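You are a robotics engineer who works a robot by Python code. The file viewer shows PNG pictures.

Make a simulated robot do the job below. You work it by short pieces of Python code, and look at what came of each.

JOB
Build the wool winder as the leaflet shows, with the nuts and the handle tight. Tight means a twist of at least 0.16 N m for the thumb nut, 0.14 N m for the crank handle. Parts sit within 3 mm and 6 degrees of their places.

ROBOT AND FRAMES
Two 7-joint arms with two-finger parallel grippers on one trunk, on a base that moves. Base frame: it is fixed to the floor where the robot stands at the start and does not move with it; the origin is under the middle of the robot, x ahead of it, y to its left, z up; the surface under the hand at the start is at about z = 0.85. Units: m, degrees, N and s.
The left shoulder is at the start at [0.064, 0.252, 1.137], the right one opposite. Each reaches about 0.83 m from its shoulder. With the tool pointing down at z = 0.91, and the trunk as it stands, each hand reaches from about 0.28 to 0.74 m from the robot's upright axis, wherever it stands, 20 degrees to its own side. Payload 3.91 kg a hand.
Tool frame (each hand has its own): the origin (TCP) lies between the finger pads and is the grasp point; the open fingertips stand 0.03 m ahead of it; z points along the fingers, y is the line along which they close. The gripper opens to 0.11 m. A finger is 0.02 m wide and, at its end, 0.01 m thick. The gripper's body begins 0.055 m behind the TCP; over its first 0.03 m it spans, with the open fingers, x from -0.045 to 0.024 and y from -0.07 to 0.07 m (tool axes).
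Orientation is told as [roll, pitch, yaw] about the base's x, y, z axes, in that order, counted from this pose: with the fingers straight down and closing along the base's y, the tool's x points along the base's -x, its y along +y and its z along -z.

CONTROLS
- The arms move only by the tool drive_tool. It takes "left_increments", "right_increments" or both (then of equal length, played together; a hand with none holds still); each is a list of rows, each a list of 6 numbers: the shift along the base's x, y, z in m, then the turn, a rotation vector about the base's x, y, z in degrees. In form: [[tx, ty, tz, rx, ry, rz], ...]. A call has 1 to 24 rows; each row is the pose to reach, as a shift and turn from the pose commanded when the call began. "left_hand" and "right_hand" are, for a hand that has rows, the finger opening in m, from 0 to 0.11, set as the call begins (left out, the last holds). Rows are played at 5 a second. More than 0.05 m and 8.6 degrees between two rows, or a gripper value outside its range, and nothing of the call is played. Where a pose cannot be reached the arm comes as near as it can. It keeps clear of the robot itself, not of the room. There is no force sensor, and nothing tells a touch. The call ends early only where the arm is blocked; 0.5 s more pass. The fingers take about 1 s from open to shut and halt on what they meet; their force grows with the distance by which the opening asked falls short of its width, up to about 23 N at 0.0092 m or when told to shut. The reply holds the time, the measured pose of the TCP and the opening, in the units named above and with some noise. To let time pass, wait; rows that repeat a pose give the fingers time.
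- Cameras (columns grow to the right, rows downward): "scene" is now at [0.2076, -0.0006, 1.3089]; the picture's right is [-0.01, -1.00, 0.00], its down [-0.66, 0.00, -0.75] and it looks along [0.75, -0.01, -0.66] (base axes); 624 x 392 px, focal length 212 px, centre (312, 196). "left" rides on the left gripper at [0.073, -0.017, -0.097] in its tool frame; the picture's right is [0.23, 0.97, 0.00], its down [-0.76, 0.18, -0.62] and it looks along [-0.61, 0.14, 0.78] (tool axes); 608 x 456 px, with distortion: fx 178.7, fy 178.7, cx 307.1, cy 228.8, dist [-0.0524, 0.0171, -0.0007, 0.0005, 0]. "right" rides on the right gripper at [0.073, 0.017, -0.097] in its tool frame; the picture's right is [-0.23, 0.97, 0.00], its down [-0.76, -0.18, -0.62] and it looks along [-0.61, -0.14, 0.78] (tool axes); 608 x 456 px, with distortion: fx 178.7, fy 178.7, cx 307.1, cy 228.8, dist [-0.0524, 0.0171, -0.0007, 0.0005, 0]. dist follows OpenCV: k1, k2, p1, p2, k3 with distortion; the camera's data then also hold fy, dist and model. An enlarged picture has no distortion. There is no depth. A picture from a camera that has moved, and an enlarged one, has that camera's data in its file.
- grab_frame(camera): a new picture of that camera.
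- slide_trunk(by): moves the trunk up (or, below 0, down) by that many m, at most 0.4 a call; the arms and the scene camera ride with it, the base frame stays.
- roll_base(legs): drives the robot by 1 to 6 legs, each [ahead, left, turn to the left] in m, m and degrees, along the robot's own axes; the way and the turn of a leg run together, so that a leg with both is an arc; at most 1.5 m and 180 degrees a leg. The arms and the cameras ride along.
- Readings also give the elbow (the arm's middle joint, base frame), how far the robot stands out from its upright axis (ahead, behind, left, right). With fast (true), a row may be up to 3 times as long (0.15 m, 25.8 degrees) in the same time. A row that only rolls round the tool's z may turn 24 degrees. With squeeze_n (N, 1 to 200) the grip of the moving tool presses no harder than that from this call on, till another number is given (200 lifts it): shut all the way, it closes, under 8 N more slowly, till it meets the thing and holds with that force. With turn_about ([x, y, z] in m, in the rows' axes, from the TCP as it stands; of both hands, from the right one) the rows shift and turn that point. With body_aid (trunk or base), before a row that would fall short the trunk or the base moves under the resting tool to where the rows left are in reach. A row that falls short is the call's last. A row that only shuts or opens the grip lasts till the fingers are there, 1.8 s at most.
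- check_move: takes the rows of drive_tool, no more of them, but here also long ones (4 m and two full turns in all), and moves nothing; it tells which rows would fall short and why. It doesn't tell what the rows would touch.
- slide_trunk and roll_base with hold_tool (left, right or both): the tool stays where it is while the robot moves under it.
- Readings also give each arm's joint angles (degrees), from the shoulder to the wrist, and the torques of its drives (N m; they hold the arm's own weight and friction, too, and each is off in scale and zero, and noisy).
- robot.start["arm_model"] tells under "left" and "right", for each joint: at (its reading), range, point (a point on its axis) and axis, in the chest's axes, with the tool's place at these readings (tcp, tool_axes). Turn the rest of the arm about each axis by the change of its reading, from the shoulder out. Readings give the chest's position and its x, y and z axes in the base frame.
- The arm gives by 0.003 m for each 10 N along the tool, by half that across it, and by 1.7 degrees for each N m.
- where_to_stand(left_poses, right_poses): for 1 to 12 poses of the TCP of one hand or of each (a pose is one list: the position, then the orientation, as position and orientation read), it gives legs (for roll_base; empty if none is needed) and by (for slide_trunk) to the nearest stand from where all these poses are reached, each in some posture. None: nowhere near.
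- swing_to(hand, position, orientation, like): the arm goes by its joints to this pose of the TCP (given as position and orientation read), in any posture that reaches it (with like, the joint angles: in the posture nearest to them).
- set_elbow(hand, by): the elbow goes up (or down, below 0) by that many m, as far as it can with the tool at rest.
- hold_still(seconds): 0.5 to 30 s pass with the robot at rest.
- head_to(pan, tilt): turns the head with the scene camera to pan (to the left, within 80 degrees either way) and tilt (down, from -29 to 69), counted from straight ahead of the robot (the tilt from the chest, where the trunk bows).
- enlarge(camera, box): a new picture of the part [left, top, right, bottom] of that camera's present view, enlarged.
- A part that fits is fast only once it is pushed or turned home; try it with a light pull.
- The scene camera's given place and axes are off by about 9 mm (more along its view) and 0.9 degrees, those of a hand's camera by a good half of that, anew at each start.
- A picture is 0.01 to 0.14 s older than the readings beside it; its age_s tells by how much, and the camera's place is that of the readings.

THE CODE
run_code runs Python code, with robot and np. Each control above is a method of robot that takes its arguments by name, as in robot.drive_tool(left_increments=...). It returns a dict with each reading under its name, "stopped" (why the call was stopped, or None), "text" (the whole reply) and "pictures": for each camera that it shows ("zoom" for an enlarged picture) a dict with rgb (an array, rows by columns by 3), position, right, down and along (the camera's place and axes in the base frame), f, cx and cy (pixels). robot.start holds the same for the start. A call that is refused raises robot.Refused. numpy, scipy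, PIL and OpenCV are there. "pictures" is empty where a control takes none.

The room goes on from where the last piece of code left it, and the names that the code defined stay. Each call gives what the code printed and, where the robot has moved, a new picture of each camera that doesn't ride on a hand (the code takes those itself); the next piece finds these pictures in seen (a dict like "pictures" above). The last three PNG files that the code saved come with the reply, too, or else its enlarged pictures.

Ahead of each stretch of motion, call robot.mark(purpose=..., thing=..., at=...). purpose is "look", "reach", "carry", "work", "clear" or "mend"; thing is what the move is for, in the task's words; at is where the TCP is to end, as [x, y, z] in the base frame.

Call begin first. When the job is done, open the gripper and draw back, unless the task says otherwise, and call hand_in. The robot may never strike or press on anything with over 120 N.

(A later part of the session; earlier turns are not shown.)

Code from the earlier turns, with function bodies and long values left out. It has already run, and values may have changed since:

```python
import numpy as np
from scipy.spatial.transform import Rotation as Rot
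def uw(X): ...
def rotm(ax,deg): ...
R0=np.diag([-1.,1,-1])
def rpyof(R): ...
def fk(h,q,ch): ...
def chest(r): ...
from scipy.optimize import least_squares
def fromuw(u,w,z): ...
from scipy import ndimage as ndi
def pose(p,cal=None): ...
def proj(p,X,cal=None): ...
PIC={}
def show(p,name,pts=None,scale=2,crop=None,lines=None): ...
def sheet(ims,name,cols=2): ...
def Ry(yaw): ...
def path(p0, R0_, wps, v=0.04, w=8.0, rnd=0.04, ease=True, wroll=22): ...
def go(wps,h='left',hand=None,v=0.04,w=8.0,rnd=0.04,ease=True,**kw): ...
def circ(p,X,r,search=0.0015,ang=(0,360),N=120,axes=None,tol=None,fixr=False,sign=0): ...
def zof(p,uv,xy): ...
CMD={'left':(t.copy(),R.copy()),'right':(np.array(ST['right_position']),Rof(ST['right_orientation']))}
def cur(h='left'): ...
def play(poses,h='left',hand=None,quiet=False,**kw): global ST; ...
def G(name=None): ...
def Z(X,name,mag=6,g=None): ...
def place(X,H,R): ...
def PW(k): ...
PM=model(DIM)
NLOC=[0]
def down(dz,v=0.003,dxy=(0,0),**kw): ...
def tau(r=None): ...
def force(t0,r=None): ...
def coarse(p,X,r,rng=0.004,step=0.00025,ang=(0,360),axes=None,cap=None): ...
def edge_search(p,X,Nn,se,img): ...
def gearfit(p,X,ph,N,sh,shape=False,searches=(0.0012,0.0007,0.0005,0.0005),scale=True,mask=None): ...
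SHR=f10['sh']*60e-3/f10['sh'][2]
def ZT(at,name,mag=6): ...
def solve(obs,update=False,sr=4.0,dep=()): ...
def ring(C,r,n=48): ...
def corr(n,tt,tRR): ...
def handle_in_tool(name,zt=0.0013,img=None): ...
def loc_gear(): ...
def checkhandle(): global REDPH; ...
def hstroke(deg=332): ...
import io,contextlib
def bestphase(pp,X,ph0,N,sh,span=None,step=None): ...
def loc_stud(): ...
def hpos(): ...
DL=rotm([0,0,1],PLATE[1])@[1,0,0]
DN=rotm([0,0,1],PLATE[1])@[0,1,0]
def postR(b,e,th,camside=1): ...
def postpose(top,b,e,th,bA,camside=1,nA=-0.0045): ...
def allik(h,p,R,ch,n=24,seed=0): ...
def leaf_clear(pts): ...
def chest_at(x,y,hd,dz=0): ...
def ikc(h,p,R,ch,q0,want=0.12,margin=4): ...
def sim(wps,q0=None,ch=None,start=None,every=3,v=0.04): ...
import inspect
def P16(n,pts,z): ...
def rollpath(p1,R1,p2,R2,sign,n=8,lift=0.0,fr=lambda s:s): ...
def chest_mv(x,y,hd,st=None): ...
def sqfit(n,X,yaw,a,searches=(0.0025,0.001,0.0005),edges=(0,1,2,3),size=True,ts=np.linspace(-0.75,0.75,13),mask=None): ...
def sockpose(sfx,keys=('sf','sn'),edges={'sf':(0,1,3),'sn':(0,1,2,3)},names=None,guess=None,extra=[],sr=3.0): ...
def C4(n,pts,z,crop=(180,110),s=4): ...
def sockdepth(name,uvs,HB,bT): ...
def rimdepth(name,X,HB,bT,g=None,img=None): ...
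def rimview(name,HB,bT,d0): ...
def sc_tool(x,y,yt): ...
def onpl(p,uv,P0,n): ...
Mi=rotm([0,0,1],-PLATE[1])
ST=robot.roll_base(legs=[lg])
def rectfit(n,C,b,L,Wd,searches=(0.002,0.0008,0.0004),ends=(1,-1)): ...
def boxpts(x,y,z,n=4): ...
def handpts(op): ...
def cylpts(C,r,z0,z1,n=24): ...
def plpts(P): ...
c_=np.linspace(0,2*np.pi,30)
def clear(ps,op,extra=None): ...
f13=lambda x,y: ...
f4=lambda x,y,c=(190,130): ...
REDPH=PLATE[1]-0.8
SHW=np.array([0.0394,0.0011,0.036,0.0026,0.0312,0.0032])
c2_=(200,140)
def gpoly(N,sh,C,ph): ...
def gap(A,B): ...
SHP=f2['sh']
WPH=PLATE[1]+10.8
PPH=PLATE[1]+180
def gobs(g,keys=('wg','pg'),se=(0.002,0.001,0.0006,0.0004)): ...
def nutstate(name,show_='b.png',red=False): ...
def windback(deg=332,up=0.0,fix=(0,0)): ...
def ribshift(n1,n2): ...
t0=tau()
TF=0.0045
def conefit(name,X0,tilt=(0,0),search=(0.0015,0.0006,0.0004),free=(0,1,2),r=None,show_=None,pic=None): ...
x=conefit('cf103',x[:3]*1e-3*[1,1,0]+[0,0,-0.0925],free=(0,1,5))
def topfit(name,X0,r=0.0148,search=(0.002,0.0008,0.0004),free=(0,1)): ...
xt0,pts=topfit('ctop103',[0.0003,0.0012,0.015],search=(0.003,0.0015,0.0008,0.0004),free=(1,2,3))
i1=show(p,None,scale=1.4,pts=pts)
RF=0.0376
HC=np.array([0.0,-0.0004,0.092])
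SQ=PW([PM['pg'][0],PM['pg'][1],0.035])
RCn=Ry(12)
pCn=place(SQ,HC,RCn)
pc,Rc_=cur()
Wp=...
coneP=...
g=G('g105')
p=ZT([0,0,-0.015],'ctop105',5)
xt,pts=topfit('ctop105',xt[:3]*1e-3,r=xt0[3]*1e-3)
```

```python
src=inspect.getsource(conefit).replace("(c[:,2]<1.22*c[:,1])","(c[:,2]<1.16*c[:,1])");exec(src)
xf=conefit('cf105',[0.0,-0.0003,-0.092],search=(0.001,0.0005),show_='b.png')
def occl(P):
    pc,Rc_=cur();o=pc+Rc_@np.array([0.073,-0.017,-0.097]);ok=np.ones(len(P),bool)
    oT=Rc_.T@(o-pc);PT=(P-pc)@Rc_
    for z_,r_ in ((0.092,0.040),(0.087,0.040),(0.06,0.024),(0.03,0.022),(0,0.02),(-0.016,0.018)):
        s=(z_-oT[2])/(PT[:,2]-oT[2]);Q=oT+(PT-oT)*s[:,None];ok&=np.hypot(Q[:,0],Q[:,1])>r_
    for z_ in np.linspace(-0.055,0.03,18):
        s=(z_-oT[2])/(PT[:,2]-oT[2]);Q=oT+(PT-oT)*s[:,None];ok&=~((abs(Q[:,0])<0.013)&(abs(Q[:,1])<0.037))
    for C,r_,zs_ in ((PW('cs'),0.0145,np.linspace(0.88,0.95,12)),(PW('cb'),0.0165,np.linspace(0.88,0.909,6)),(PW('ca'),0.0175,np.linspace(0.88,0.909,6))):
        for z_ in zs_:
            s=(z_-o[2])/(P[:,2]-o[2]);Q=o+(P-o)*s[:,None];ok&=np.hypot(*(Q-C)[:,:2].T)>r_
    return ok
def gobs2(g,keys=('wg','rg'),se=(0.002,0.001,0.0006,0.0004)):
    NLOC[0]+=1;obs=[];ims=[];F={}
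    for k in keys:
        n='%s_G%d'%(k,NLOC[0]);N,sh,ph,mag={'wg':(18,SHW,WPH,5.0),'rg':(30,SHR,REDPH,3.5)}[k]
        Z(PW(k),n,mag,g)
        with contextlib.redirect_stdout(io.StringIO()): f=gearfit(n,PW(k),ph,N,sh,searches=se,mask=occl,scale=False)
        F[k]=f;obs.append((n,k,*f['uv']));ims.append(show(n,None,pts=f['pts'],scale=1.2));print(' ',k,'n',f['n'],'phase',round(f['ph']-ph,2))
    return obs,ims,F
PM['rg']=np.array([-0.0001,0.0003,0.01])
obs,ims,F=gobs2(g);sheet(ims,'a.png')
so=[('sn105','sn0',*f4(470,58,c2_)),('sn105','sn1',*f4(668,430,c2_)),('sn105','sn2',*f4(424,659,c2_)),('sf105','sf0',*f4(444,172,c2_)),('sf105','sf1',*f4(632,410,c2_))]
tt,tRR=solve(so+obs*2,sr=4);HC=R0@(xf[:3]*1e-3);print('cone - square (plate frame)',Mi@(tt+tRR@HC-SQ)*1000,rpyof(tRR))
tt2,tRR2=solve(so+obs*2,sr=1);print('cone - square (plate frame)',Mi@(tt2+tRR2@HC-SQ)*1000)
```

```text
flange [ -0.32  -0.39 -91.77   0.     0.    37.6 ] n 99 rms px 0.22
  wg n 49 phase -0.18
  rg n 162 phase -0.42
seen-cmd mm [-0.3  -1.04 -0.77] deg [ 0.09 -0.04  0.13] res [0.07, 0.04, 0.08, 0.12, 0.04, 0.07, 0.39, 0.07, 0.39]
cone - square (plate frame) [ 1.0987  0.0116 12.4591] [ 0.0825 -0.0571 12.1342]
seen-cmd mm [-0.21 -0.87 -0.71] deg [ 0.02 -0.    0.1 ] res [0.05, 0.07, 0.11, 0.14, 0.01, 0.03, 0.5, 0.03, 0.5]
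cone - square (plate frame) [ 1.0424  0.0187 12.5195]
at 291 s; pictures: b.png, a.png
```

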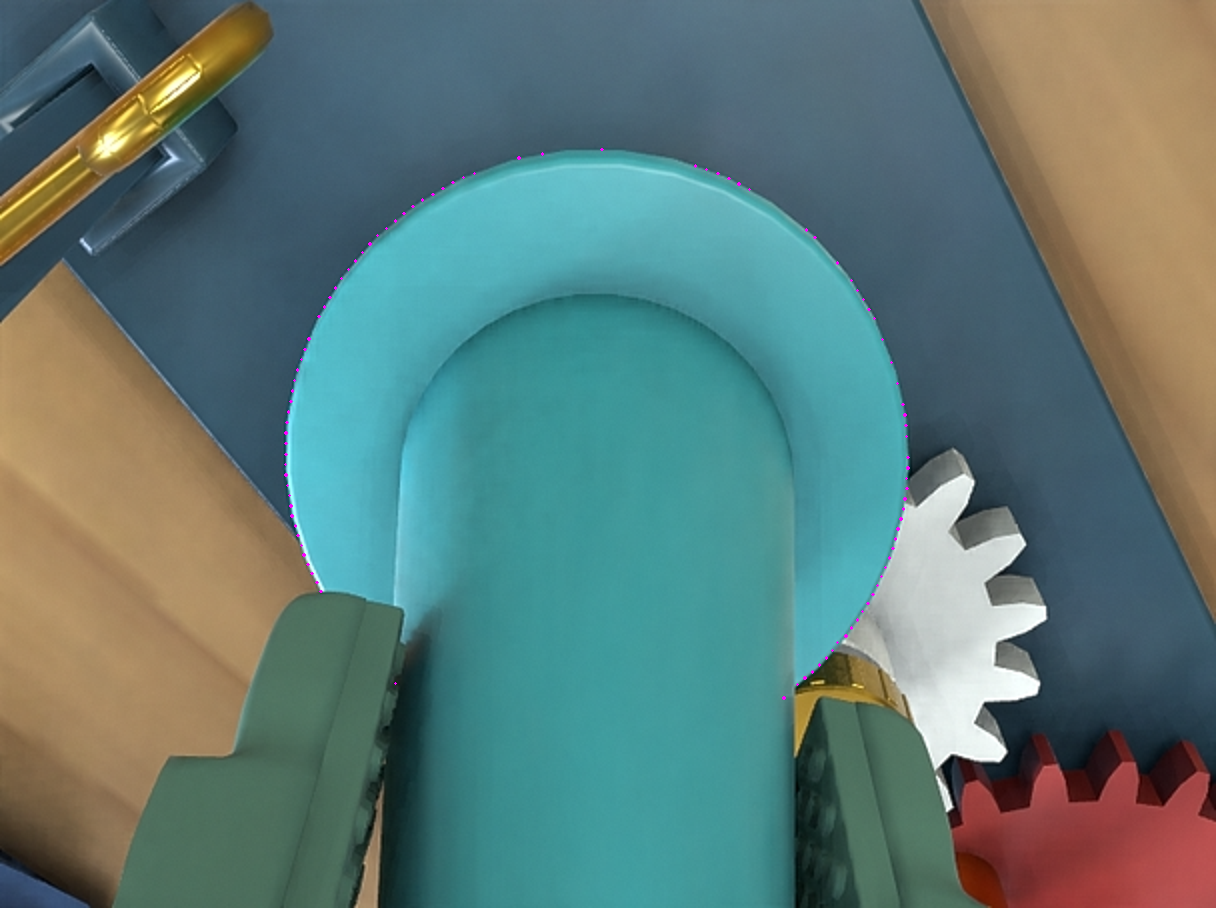

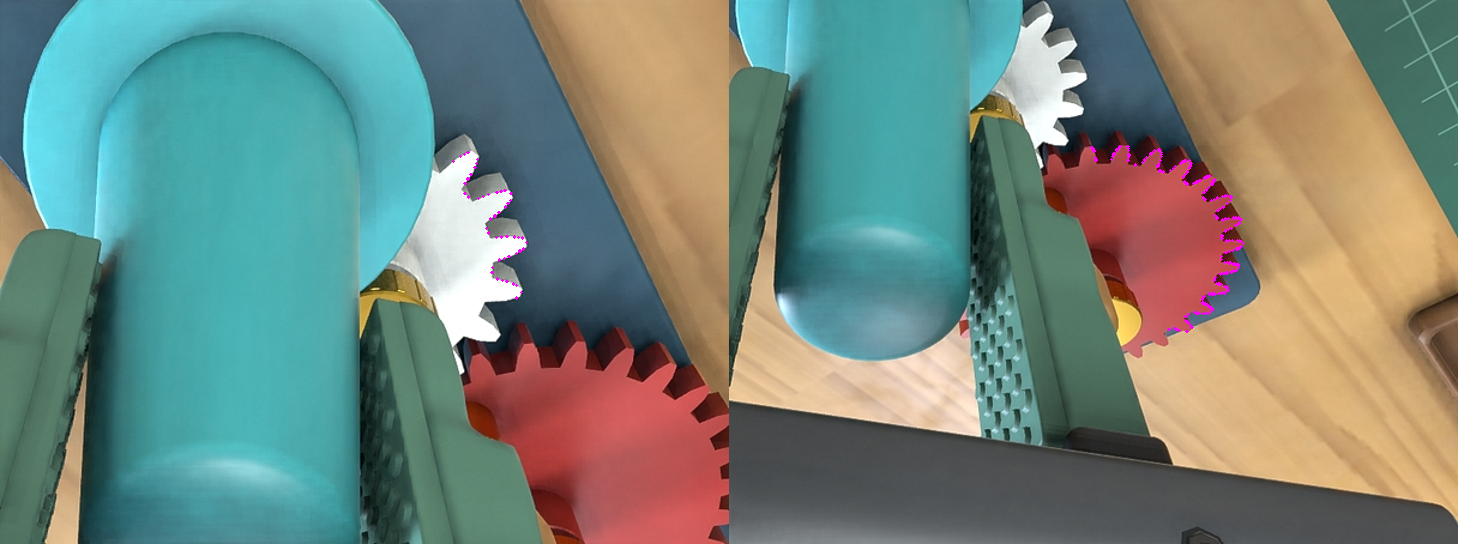

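```python
CMD['left']=(tt,tRR);pCn=place(SQ,HC,RCn)
go([(pCn+[0,0,0.0015],RCn)],v=0.005,ease=False);t0=tau()
def conelook(sfx):
    global xf,xt,HC,gO
    g=G('g'+sfx);p=ZT([0.005,0,0.085],'cf'+sfx,4.5);xf=conefit('cf'+sfx,xf[:3]*1e-3,search=(0.002,0.001,0.0005));HC=R0@(xf[:3]*1e-3)
    p=ZT([0,0,-0.015],'ctop'+sfx,5);xt,pts=topfit('ctop'+sfx,xt[:3]*1e-3,r=xt0[3]*1e-3)
    Z(PW('sn'),'sn'+sfx,6,g);Z(PW('sf'),'sf'+sfx,6,g)
    sheet([show(n,None,scale=4,crop=(200,140,410,320),pts=proj(PIC[n],np.array([PW(k) for k in PM]))) for n in ('sn'+sfx,'sf'+sfx)],'c.png')
    gO,ims,F=gobs2(g);sheet(ims,'a.png');return F
F=conelook('106')
```

```text
t 292.4 stopped None | pos [0.6876, -0.4532, 0.9938] rpy [0.2, 0.1, 12.3] w 0.0365 
   q [101.2, 19.0, -104.7, 55.9, 98.8, -78.5, 89.3] tau [21.74, 0.83, 8.32, -0.71, 0.02, 0.2, 0.05] elbow [0.6168 0.0417 1.2402] chest z 1.2515
   read-cmd mm [ 0.4  0.7 -1.6]
flange [ -0.3   -0.4  -91.71   0.     0.    37.6 ] n 92 rms px 0.23
top [ 0.55  0.04 15.53 14.55] n 56 rms px 0.09
  wg n 46 phase -0.24
  rg n 127 phase -0.51
at 292 s; pictures: scene, c.png, a.png
```

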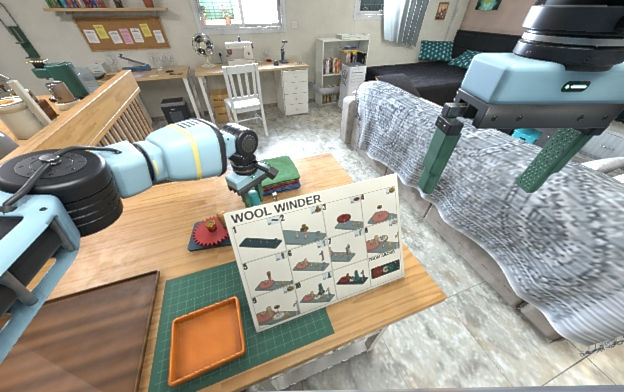

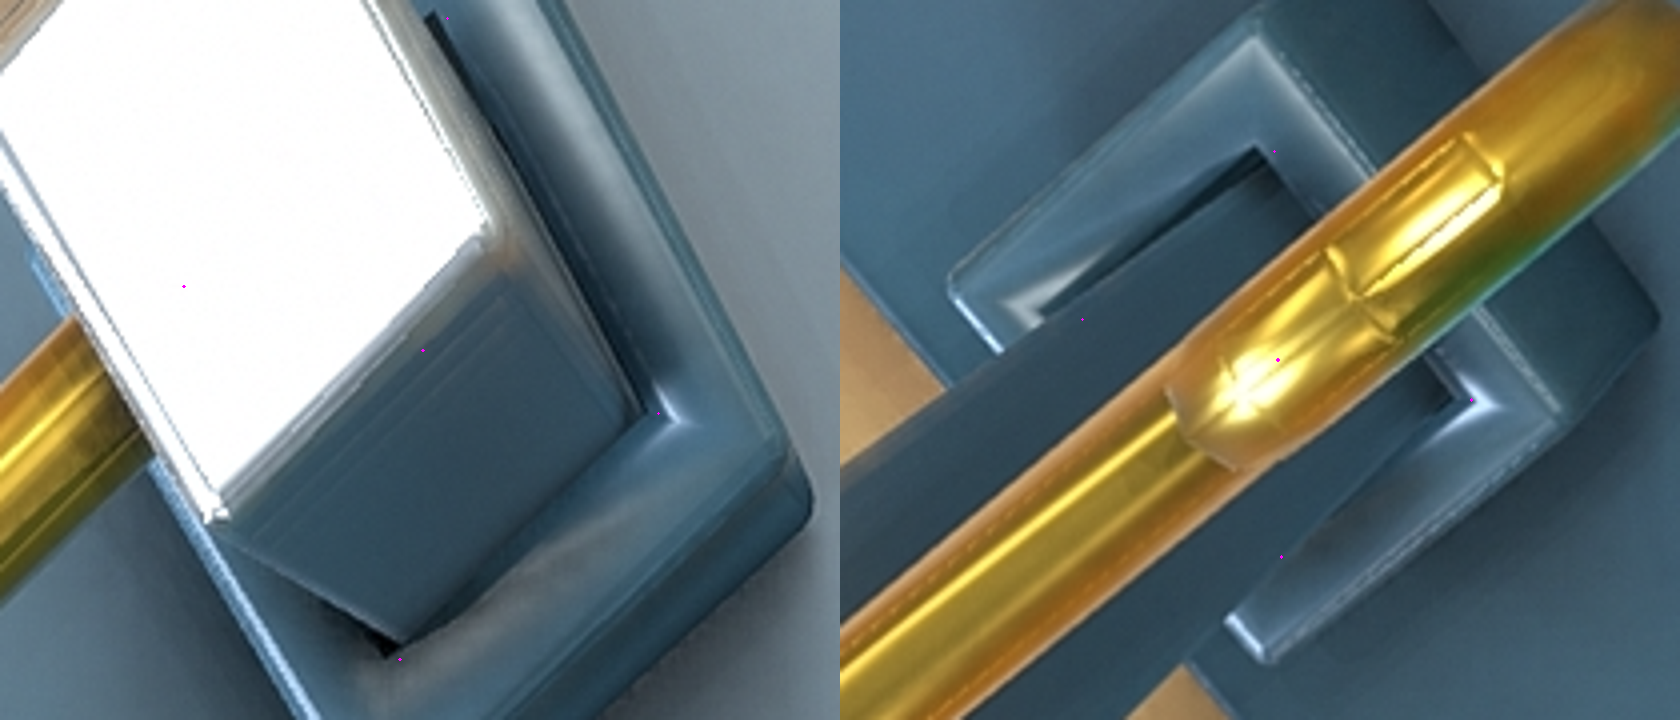

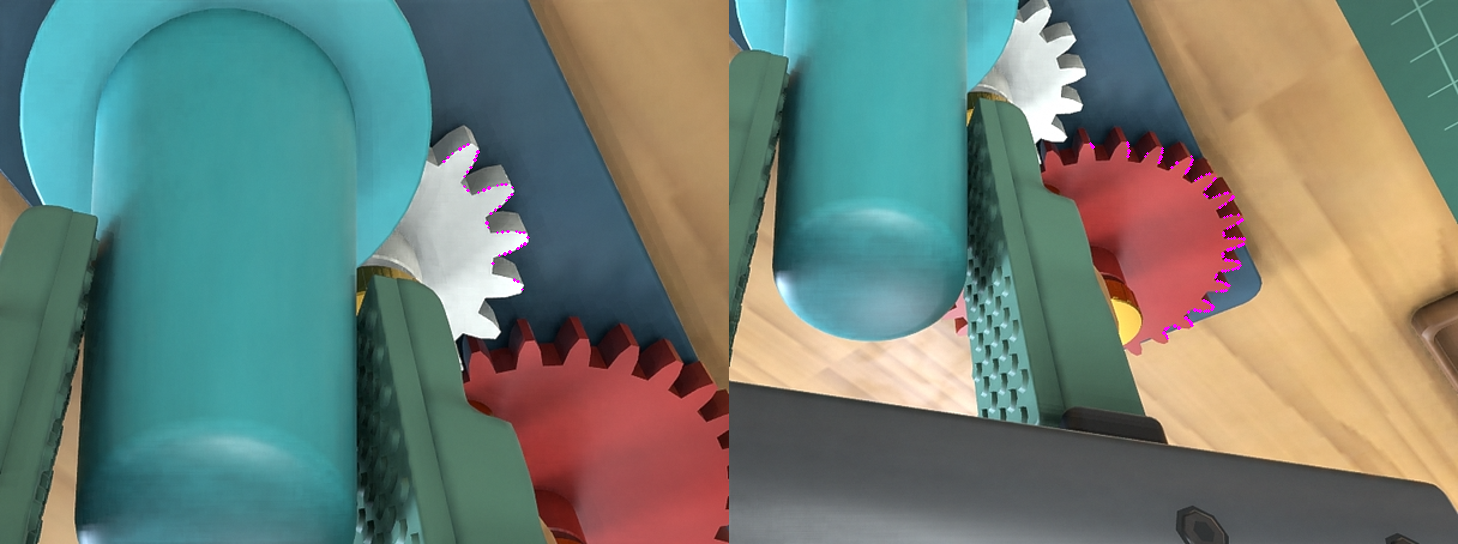

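```python
def conesolve(sfx,picks,sr=3):
    so=[(k[:2]+sfx,k,*f4(x-(840 if k[1]=='f' else 0),y,c2_)) for k,(x,y) in picks.items()]
    tt,tRR=solve(so+gO[:1]*2+gO[1:],sr=sr);d=Mi@(tt+tRR@HC-SQ)*1000;print('cone - square (plate frame)',d.round(2),rpyof(tRR).round(2));return tt,tRR,d
tt,tRR,d=conesolve('106',{'sn0':(432,12),'sn1':(646,411),'sn2':(386,659),'sf0':(1256,147),'sf1':(1457,398)})
```

```text
seen-cmd mm [-0.49  0.46  0.1 ] deg [ 0.15 -0.07  0.19] res [0.09, 0.06, 0.06, 0.08, 0.11, 0.03, 0.03, 0.39]
cone - square (plate frame) [-0.41 -0.67  1.66] [ 0.13 -0.1  12.19]
at 292 s; pictures: none, as the robot has not moved
```

```python
pc,Rc_=cur();cor=(DL*0.41+DN*0.67)*0.00085
play([(pc+cor-[0,0,0.0008],Rc_),(pc+cor-[0,0,0.0026],Rc_)]);force(t0)
F=conelook('107')
```

```text
t 293.1 stopped None | pos [0.6893, -0.4539, 0.9925] rpy [0.2, 0.2, 12.3] w 0.0365 
   q [101.0, 19.1, -104.6, 55.8, 98.7, -78.4, 89.2] tau [20.69, 0.86, 8.03, -0.63, 0.01, 0.11, 0.03] elbow [0.6118 0.0488 1.2408] chest z 1.2515
   read-cmd mm [ 1.8  0.6 -0.3]
   force of hand on world N [-0.1  0.3 -1.4] moment [ 0.03  0.   -0.02]
flange [ -0.27  -0.41 -91.76   0.     0.    37.6 ] n 88 rms px 0.22
top [ 0.55  0.05 15.53 14.55] n 55 rms px 0.12
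  wg n 47 phase -0.23
  rg n 11 phase 0.19
at 293 s; pictures: scene, c.png, a.png
```

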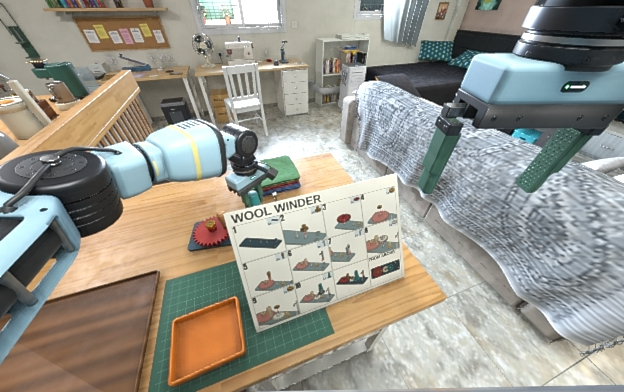

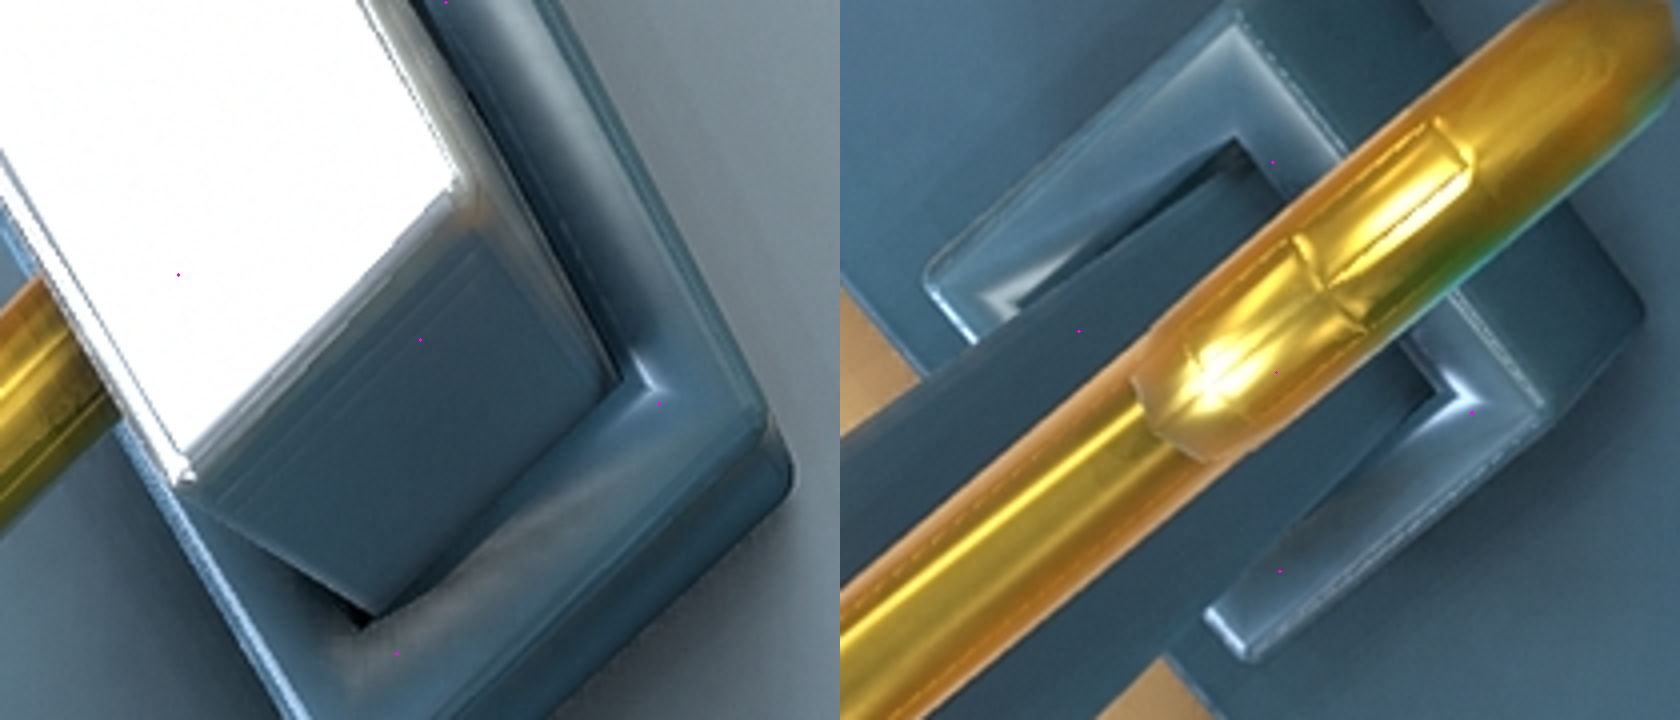

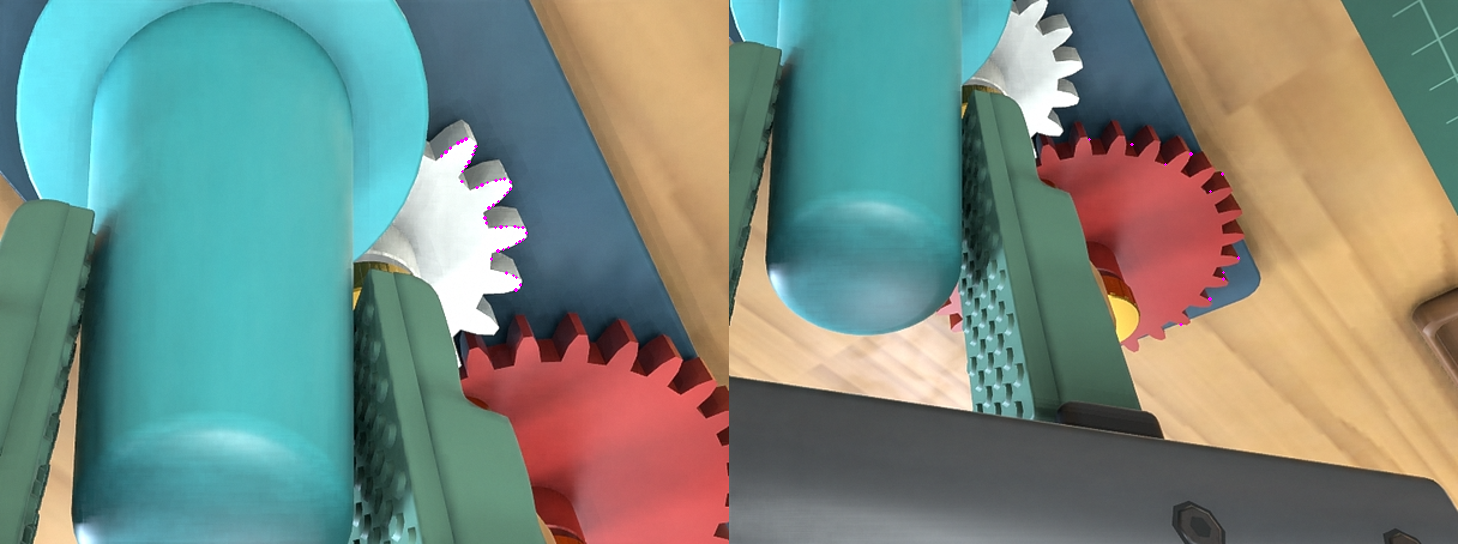

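```python
gO=gO[:1]
tt,tRR,d=conesolve('107',{'sn1':(624,380),'sn2':(362,630),'sf0':(1235,139),'sf1':(1439,391)})
def refit(tt,tRR,keys=('wg','rg')):
    out=[];ims=[]
    for k in keys:
        n=[q for q in PIC if q.startswith(k+'_G')][-1];N,sh,ph={'wg':(18,SHW,WPH),'rg':(30,SHR,REDPH)}[k];pp=corr(n,tt,tRR)
        with contextlib.redirect_stdout(io.StringIO()): f=gearfit(pp,PW(k),ph,N,sh,searches=(0.0015,0.0008,0.0005),mask=occl,scale=False)
        print(' ',k,'n',f['n'],'phase',round(f['ph']-ph,2),(Mi@(f['X']-PW(k))*1000).round(2));out.append((n,k,*f['uv']))
    return out
gO=refit(tt,tRR);tt,tRR,d=conesolve('107',{'sn1':(624,380),'sn2':(362,630),'sf0':(1235,139),'sf1':(1439,391)})
```

```text
seen-cmd mm [-0.18  1.48  0.79] deg [ 0.17 -0.02  0.19] res [0.05, 0.04, 0.13, 0.06, 0.03, 0.03]
cone - square (plate frame) [-1.1  -0.41 -0.3 ] [ 0.16 -0.06 12.19]
  wg n 52 phase 0.09 [-0.08 -0.08  0.  ]
  rg n 169 phase -0.2 [-0.2   0.36  0.  ]
seen-cmd mm [-0.14  1.51  0.67] deg [ 0.14 -0.02  0.17] res [0.03, 0.04, 0.14, 0.04, 0.04, 0.04, 0.43]
cone - square (plate frame) [-1.1  -0.36 -0.42] [ 0.13 -0.05 12.17]
at 293 s; pictures: none, as the robot has not moved
```

```python
robot.mark(purpose='work',thing='teal cone',at=(pCn-[0,0,0.021]).tolist())
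def twist(deg,dz=0,dxy=(0,0,0),step=5):
    p,R=cur();C=p+R@HC;n=int(np.ceil(abs(deg)/step));ps=[]
    for i in range(1,n+1):
        Rn=rotm([0,0,1],deg*i/n)@R;ps.append((C+np.array(dxy)*min(1,i/2)+[0,0,-dz*min(1,i/2)]-Rn@HC,Rn))
    play(ps);force(t0)
twist(-20,0.0005,(DL*1.1+DN*0.36)*0.001)
F=conelook('108')
```

```text
t 294.3 stopped None | pos [0.6879, -0.4541, 0.9921] rpy [0.1, 0.0, -8.1] w 0.0365 
   q [100.2, 19.2, -102.9, 56.0, 97.0, -79.0, 69.3] tau [19.55, 0.76, 7.46, -0.52, -0.04, 0.05, -0.03] elbow [0.6126 0.0476 1.2391] chest z 1.2515
   read-cmd mm [ 0.5  1.6 -0.2]
   force of hand on world N [-0.1  0.4 -3.3] moment [ 0.07 -0.03 -0.08]
flange [ -0.32  -0.4  -91.71   0.     0.    37.6 ] n 93 rms px 0.24
top [ 0.61  0.01 15.53 14.55] n 57 rms px 0.11
  wg n 88 phase -0.26
  rg n 139 phase -0.63
at 294 s; pictures: scene, c.png, a.png
```

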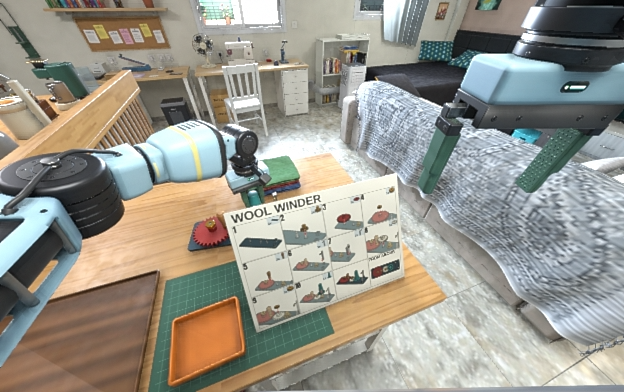

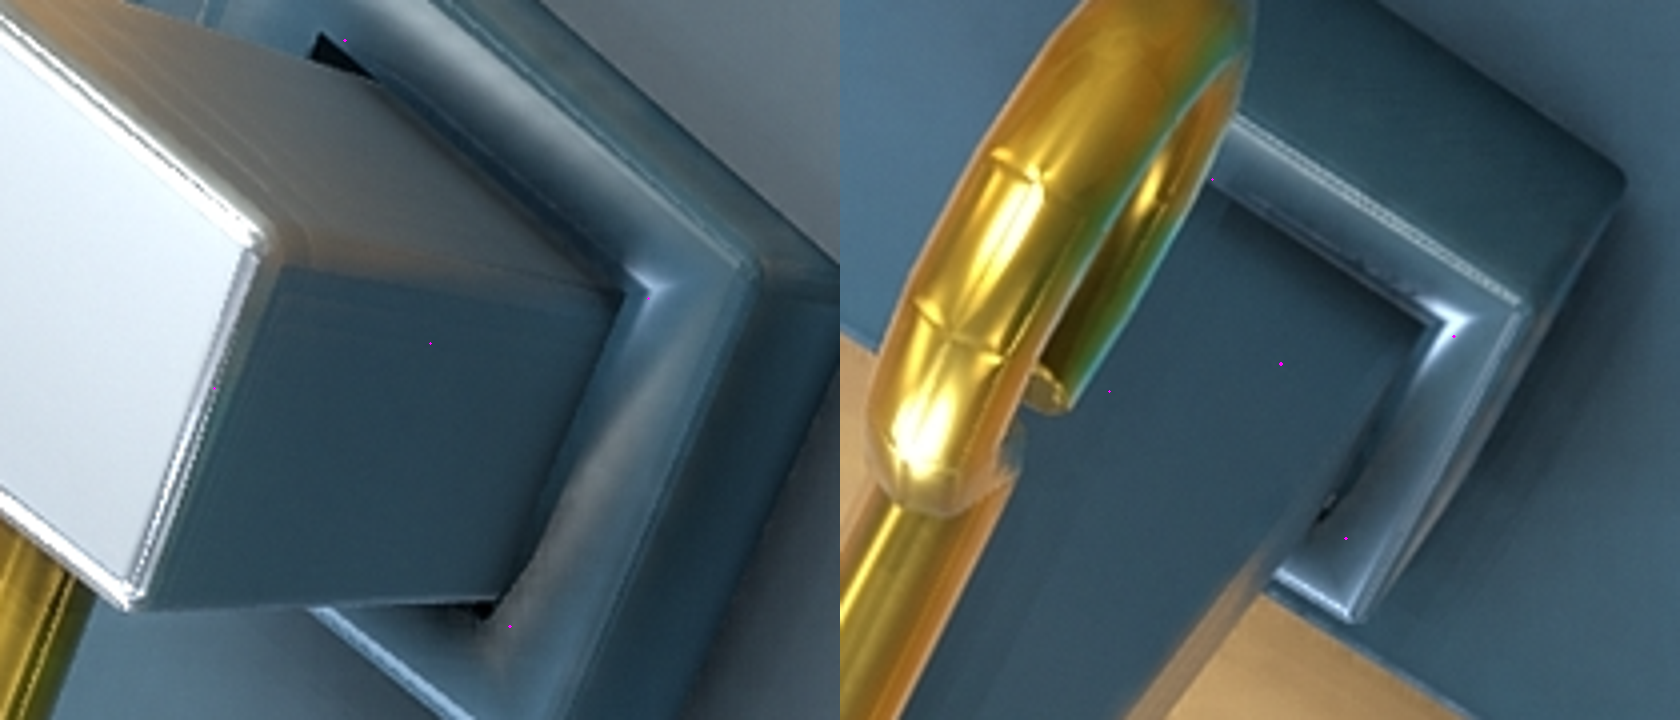

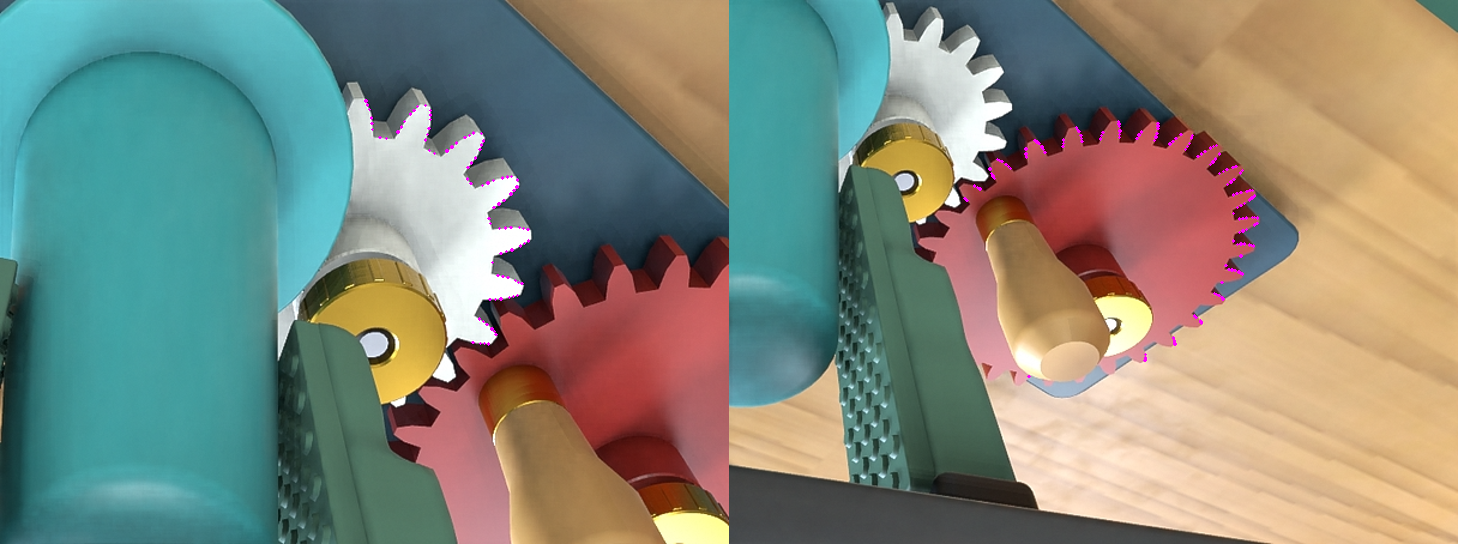

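```python
def tbobs(sfx,tt,tRR):
    n='tb'+sfx;Z(PW('tb'),n,6);pp=corr(n,tt,tRR);c=circ(pp,coarse(pp,PW('tb'),0.003,0.001,0.0001),0.003,search=0.0004);print('  tb',round(c['r']*1000,2),round(c['frac'],2));return [(n,'tb',*c['uv'])]
pk_={'sn0':(321,34),'sn1':(626,291),'sn2':(487,621),'sf1':(1433,322),'sf2':(1324,522)}
tt,tRR,d=conesolve('108',pk_);gO=tbobs('108',tt,tRR)+refit(tt,tRR)[:1];tt,tRR,d=conesolve('108',pk_)
```

```text
seen-cmd mm [-0.48  2.    1.11] deg [-0.2  -0.11  0.36] res [0.14, 0.11, 0.06, 0.24, 0.2, 0.09, 0.09, 0.48]
cone - square (plate frame) [ 0.17 -0.2  -0.43] [-0.18 -0.13 -7.64]
  tb 2.96 0.78
  wg n 100 phase 0.02 [ 0.09 -0.01  0.  ]
  rg n 183 phase -0.15 [0.14 0.29 0.  ]
seen-cmd mm [-0.56  1.93  1.06] deg [-0.21 -0.18  0.31] res [0.1, 0.09, 0.06, 0.19, 0.13, 0.05, 0.05, 0.18]
cone - square (plate frame) [ 0.21 -0.13 -0.47] [-0.18 -0.2  -7.69]
at 294 s; pictures: 1074_zoom.png
```

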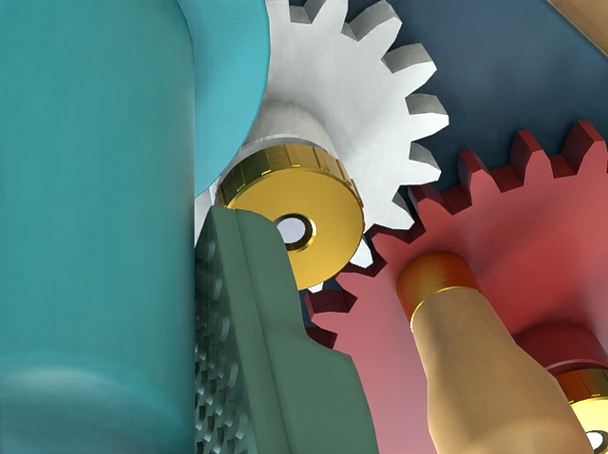

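```python
twist(-30,0.0002,step=4.3)
F=conelook('109')
```

```text
t 295.9 stopped None | pos [0.6874, -0.4546, 0.9901] rpy [0.2, 0.4, -37.9] w 0.0365 
   q [99.4, 18.8, -102.2, 55.0, 96.5, -79.4, 39.1] tau [21.64, 0.82, 8.19, -0.49, -0.03, 0.17, 0.07] elbow [0.6112 0.0436 1.2363] chest z 1.2526
   read-cmd mm [-0.1  1.4 -2. ]
   force of hand on world N [-0.4  0.3 -0.2] moment [-0.   -0.12  0.01]
flange [ -0.25  -0.42 -91.91   0.     0.    37.6 ] n 97 rms px 0.30
top [ 0.67  0.07 15.53 14.55] n 57 rms px 0.13
  wg n 149 phase -0.48
  rg n 402 phase -0.63
at 296 s; pictures: scene, c.png, a.png
```

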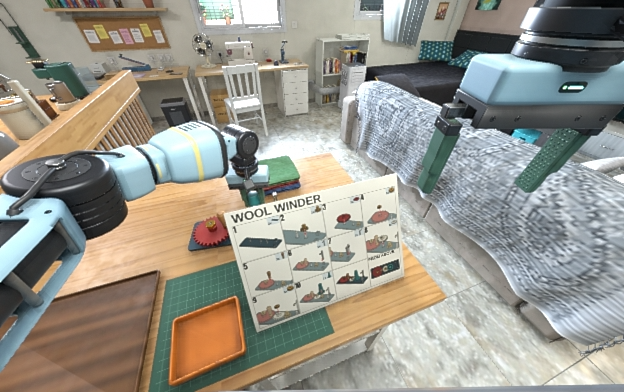

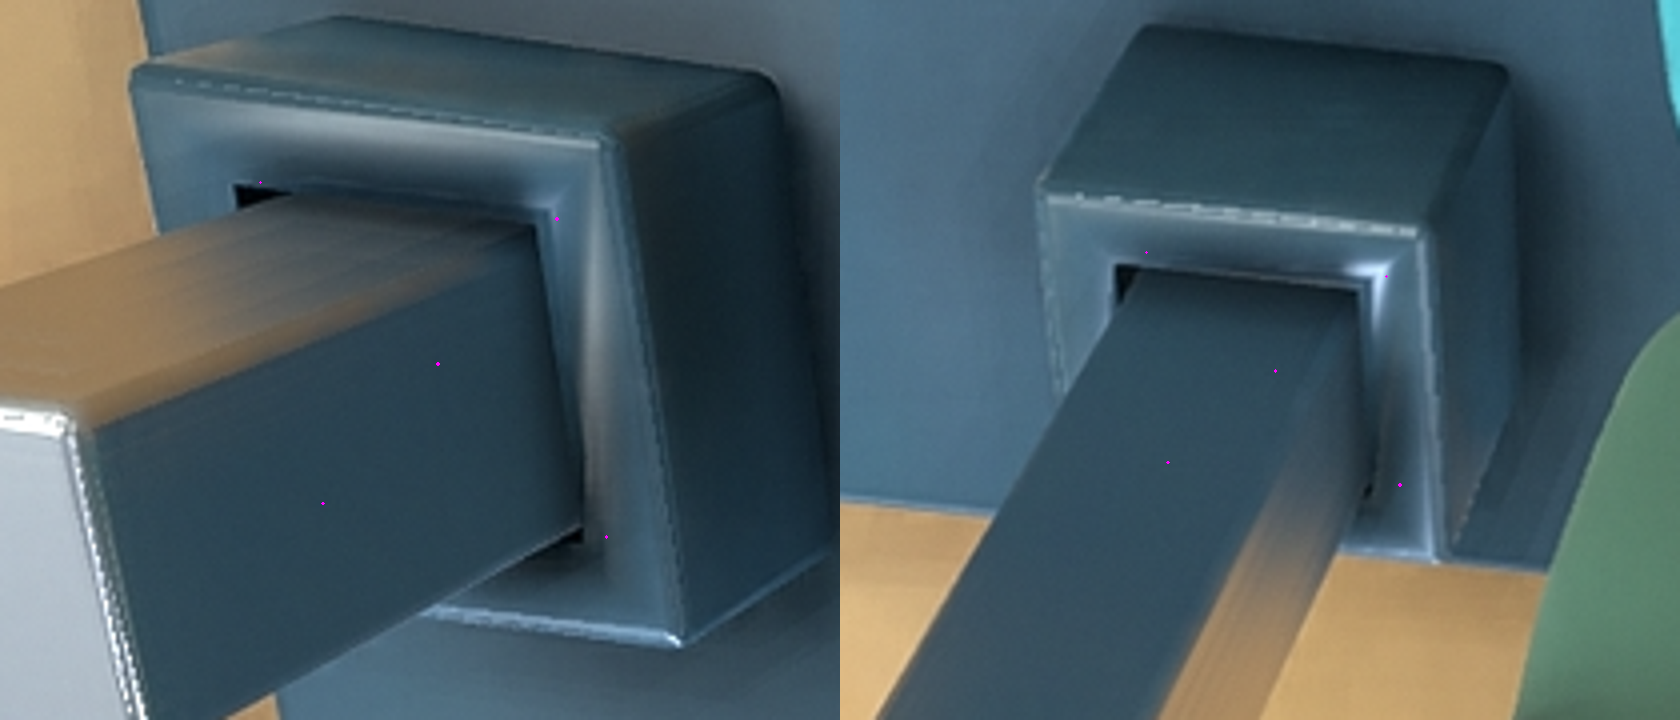

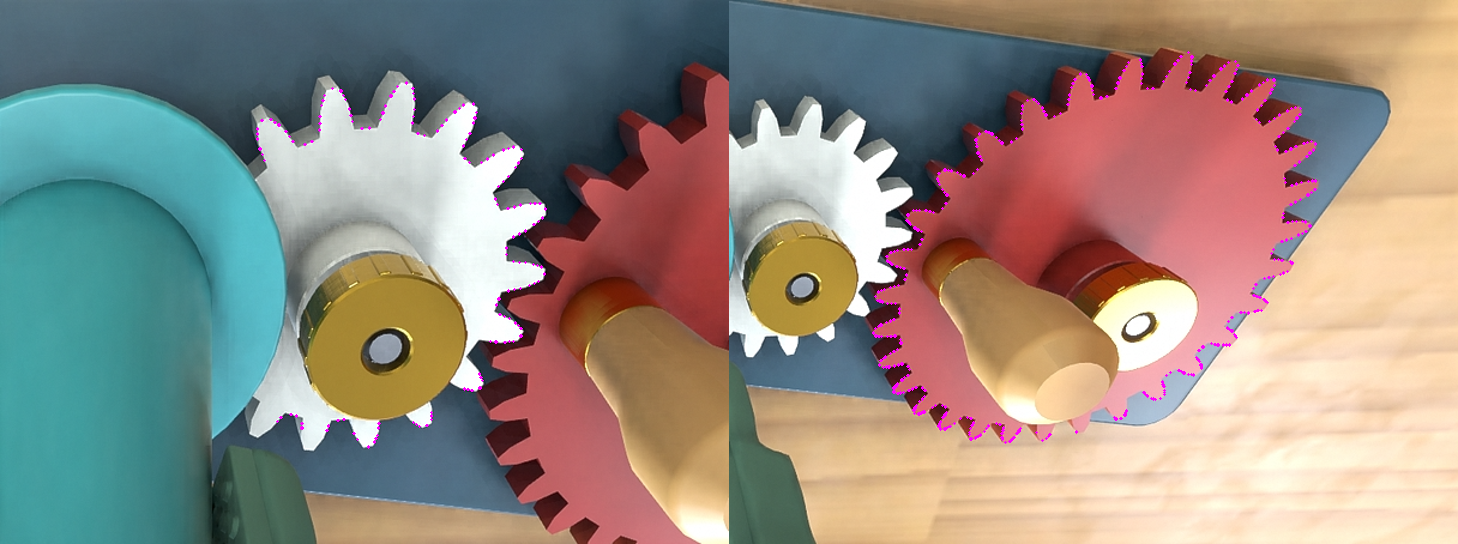

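```python
pk_={'sn0':(235,185),'sn1':(534,224),'sn2':(583,543),'sf0':(1115,265),'sf1':(1357,291),'sf2':(1371,497)}
tt,tRR,d=conesolve('109',pk_);gO=tbobs('109',tt,tRR)+refit(tt,tRR)[:1];tt,tRR,d=conesolve('109',pk_)
```

```text
seen-cmd mm [-0.02  1.23 -0.73] deg [0.12 0.1  0.45] res [0.03, 0.06, 0.07, 0.12, 0.1, 0.06, 0.03, 0.03, 0.29]
cone - square (plate frame) [ 0.35  0.12 -2.67] [  0.03   0.15 -37.55]
  tb 2.97 1.0
  wg n 153 phase -0.04 [ 0.04 -0.    0.  ]
  rg n 335 phase -0.24 [-0.03  0.33  0.  ]
seen-cmd mm [-0.01  1.24 -0.76] deg [0.11 0.1  0.45] res [0.03, 0.06, 0.07, 0.11, 0.09, 0.06, 0.0, 0.0, 0.05]
cone - square (plate frame) [ 0.35  0.12 -2.7 ] [  0.02   0.14 -37.55]
at 296 s; pictures: 1089_zoom.png
```

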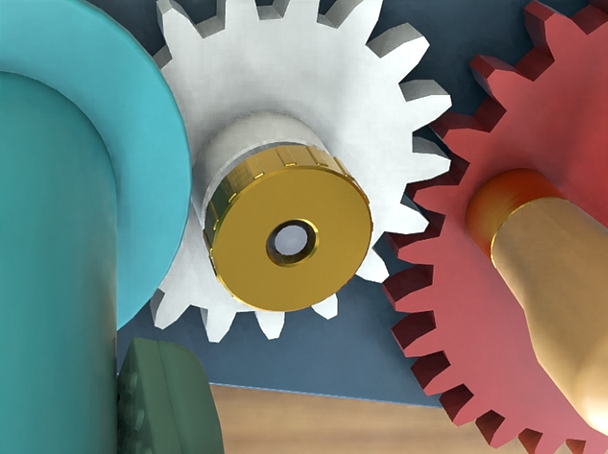

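```python
t0=tau();down(0.011,v=0.004,dxy=tuple(-DL[:2]*0.0002));w_=force(t0)
if w_[2]>-5:
    down(0.0115,v=0.004);force(t0)
F=conelook('110')
```

```text
t 297.0 stopped None | pos [0.6885, -0.4542, 0.9806] rpy [0.2, 0.2, -37.5] w 0.0365 
   q [98.3, 18.5, -102.2, 54.4, 96.0, -78.6, 39.0] tau [21.52, 0.39, 8.09, -0.77, -0.03, 0.2, 0.0] elbow [0.6136 0.0464 1.2309] chest z 1.2526
   read-cmd mm [ 0.9  1.6 -0.5]
   force of hand on world N [ 0.6 -0.9 -0.4] moment [ 0.12  0.11 -0.06]
t 297.9 stopped None | pos [0.6882, -0.4546, 0.9707] rpy [0.2, 0.1, -37.5] w 0.0365 
   q [97.2, 18.2, -102.2, 53.6, 95.5, -77.8, 38.6] tau [18.89, 0.84, 6.63, -0.67, -0.06, 0.31, 0.0] elbow [0.611  0.0417 1.2275] chest z 1.2522
   read-cmd mm [0.6 1.2 1.1]
   force of hand on world N [ 1.1 -0.7 -5.5] moment [ 0.01  0.14 -0.06]
flange [ -0.34  -0.36 -91.79   0.     0.    37.6 ] n 96 rms px 0.26
top [ 0.71  0.05 15.53 14.55] n 57 rms px 0.10
  wg n 70 phase 0.29
  rg n 34 phase -0.06
at 298 s; pictures: scene, c.png, a.png
```

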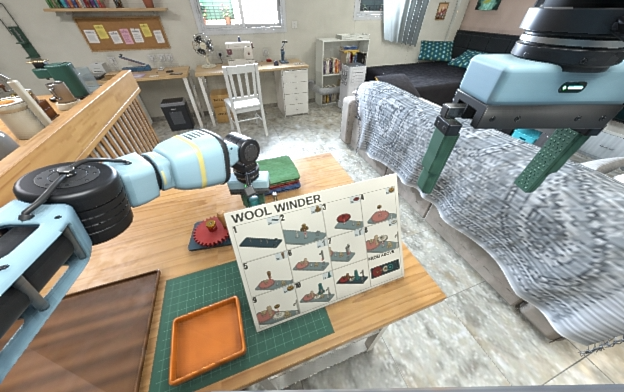

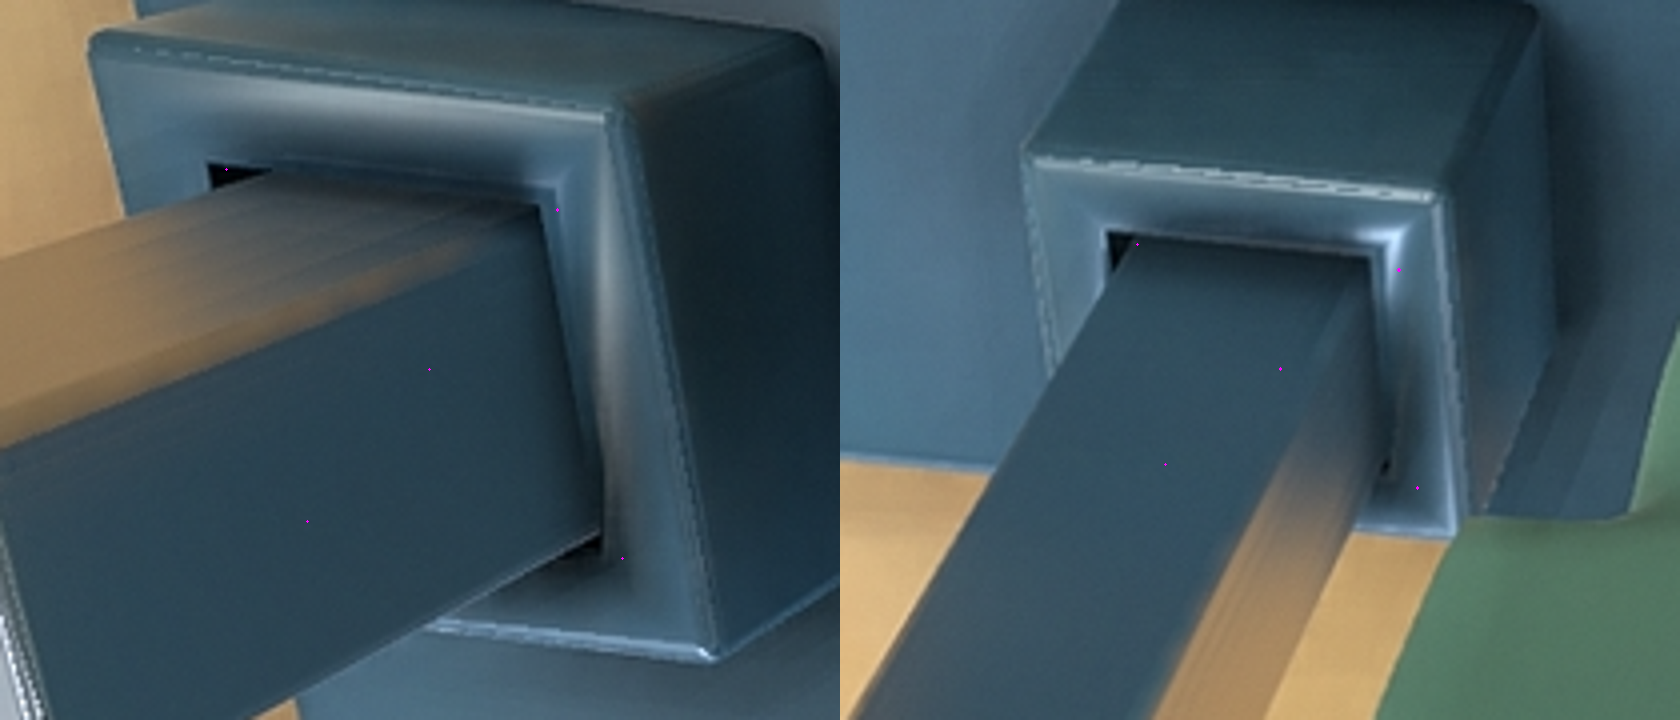

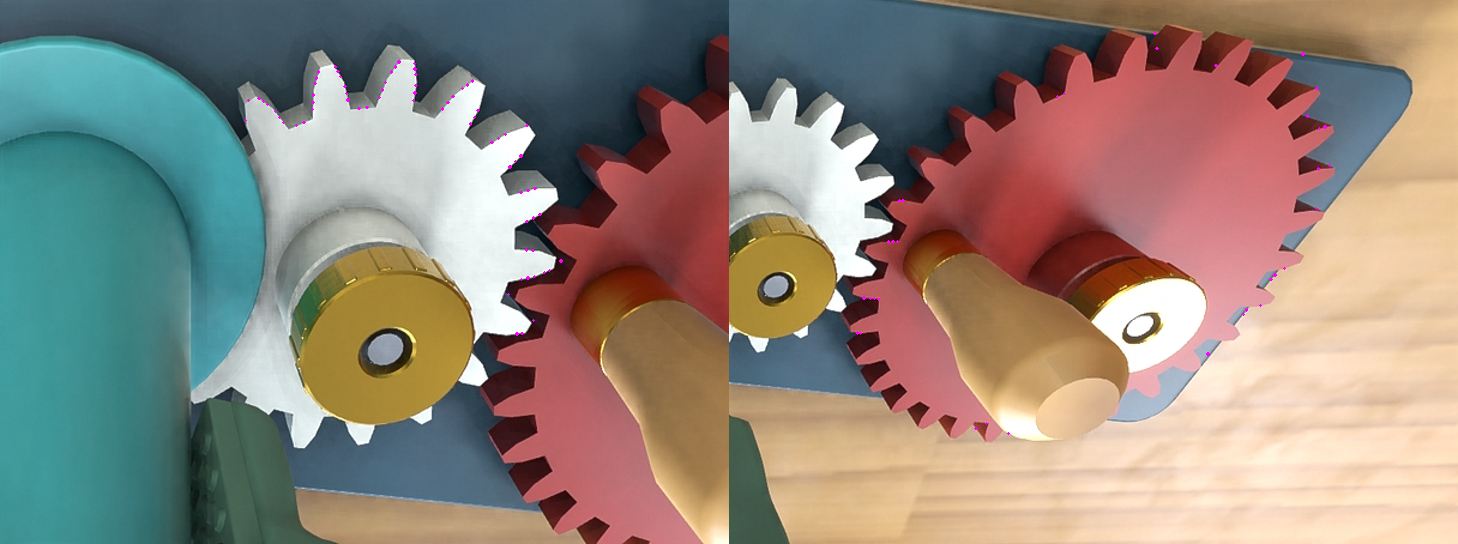

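```python
pk_={'sn0':(208,163),'sn1':(538,205),'sn2':(601,555),'sf0':(1107,231),'sf1':(1369,258),'sf2':(1390,476)}
gO=[];tt,tRR,d=conesolve('110',pk_);gO=tbobs('110',tt,tRR)+refit(tt,tRR)[:1];tt,tRR,d=conesolve('110',pk_)
# height of the pinion's shoulder above the collar, from the earlier picture
pq=PIC['sq101'];g101=PIC['g101']
n=[k for k in PIC if k.startswith('pg_G')][-1];fp=gearfit(PIC['sq101'],PW('pg')+[0.0014,0.0009,0.0011],PPH,10,SHP,searches=(0.0015,0.0007,0.0004));Cp_=fp['Xs']
c=circ(pq,Cp_+[0,0,0.0035],0.0127,search=0.001);print(c['r'],c['frac'],zof(pq,c['uv'],Cp_),Cp_)
show(pq,'a.png',scale=3,crop=(170,120,450,340),pts=c['pts'],lines=[proj(pq,ring(Cp_+[0,0,dz],0.013)) for dz in (0,0.003)])
```

```text
seen-cmd mm [0.47 1.72 1.51] deg [0.02 0.08 0.23] res [0.06, 0.07, 0.12, 0.14, 0.04, 0.1]
cone - square (plate frame) [ -0.48   0.31 -22.81] [ -0.03   0.07 -37.77]
  tb 2.96 1.0
  wg n 122 phase -0.07 [0.35 0.02 0.  ]
  rg n 241 phase -0.25 [0.51 0.39 0.  ]
seen-cmd mm [0.34 1.75 1.87] deg [0.11 0.04 0.27] res [0.1, 0.1, 0.09, 0.09, 0.04, 0.18, 0.01, 0.01, 0.08]
cone - square (plate frame) [ -0.6    0.16 -22.44] [  0.06   0.1  -37.73]
gear [ 0.6885 -0.4535  0.8782] phase 59.00 scale 1.0015 n 129 of 150 rms 0.037 scaled [ 0.6886 -0.4534  0.8786] 
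0.013720263475340356 0.425 (np.float64(0.8831247680882828), np.float64(8.940071071679335e-05)) [ 0.6886 -0.4534  0.8786]
at 298 s; pictures: a.png
```

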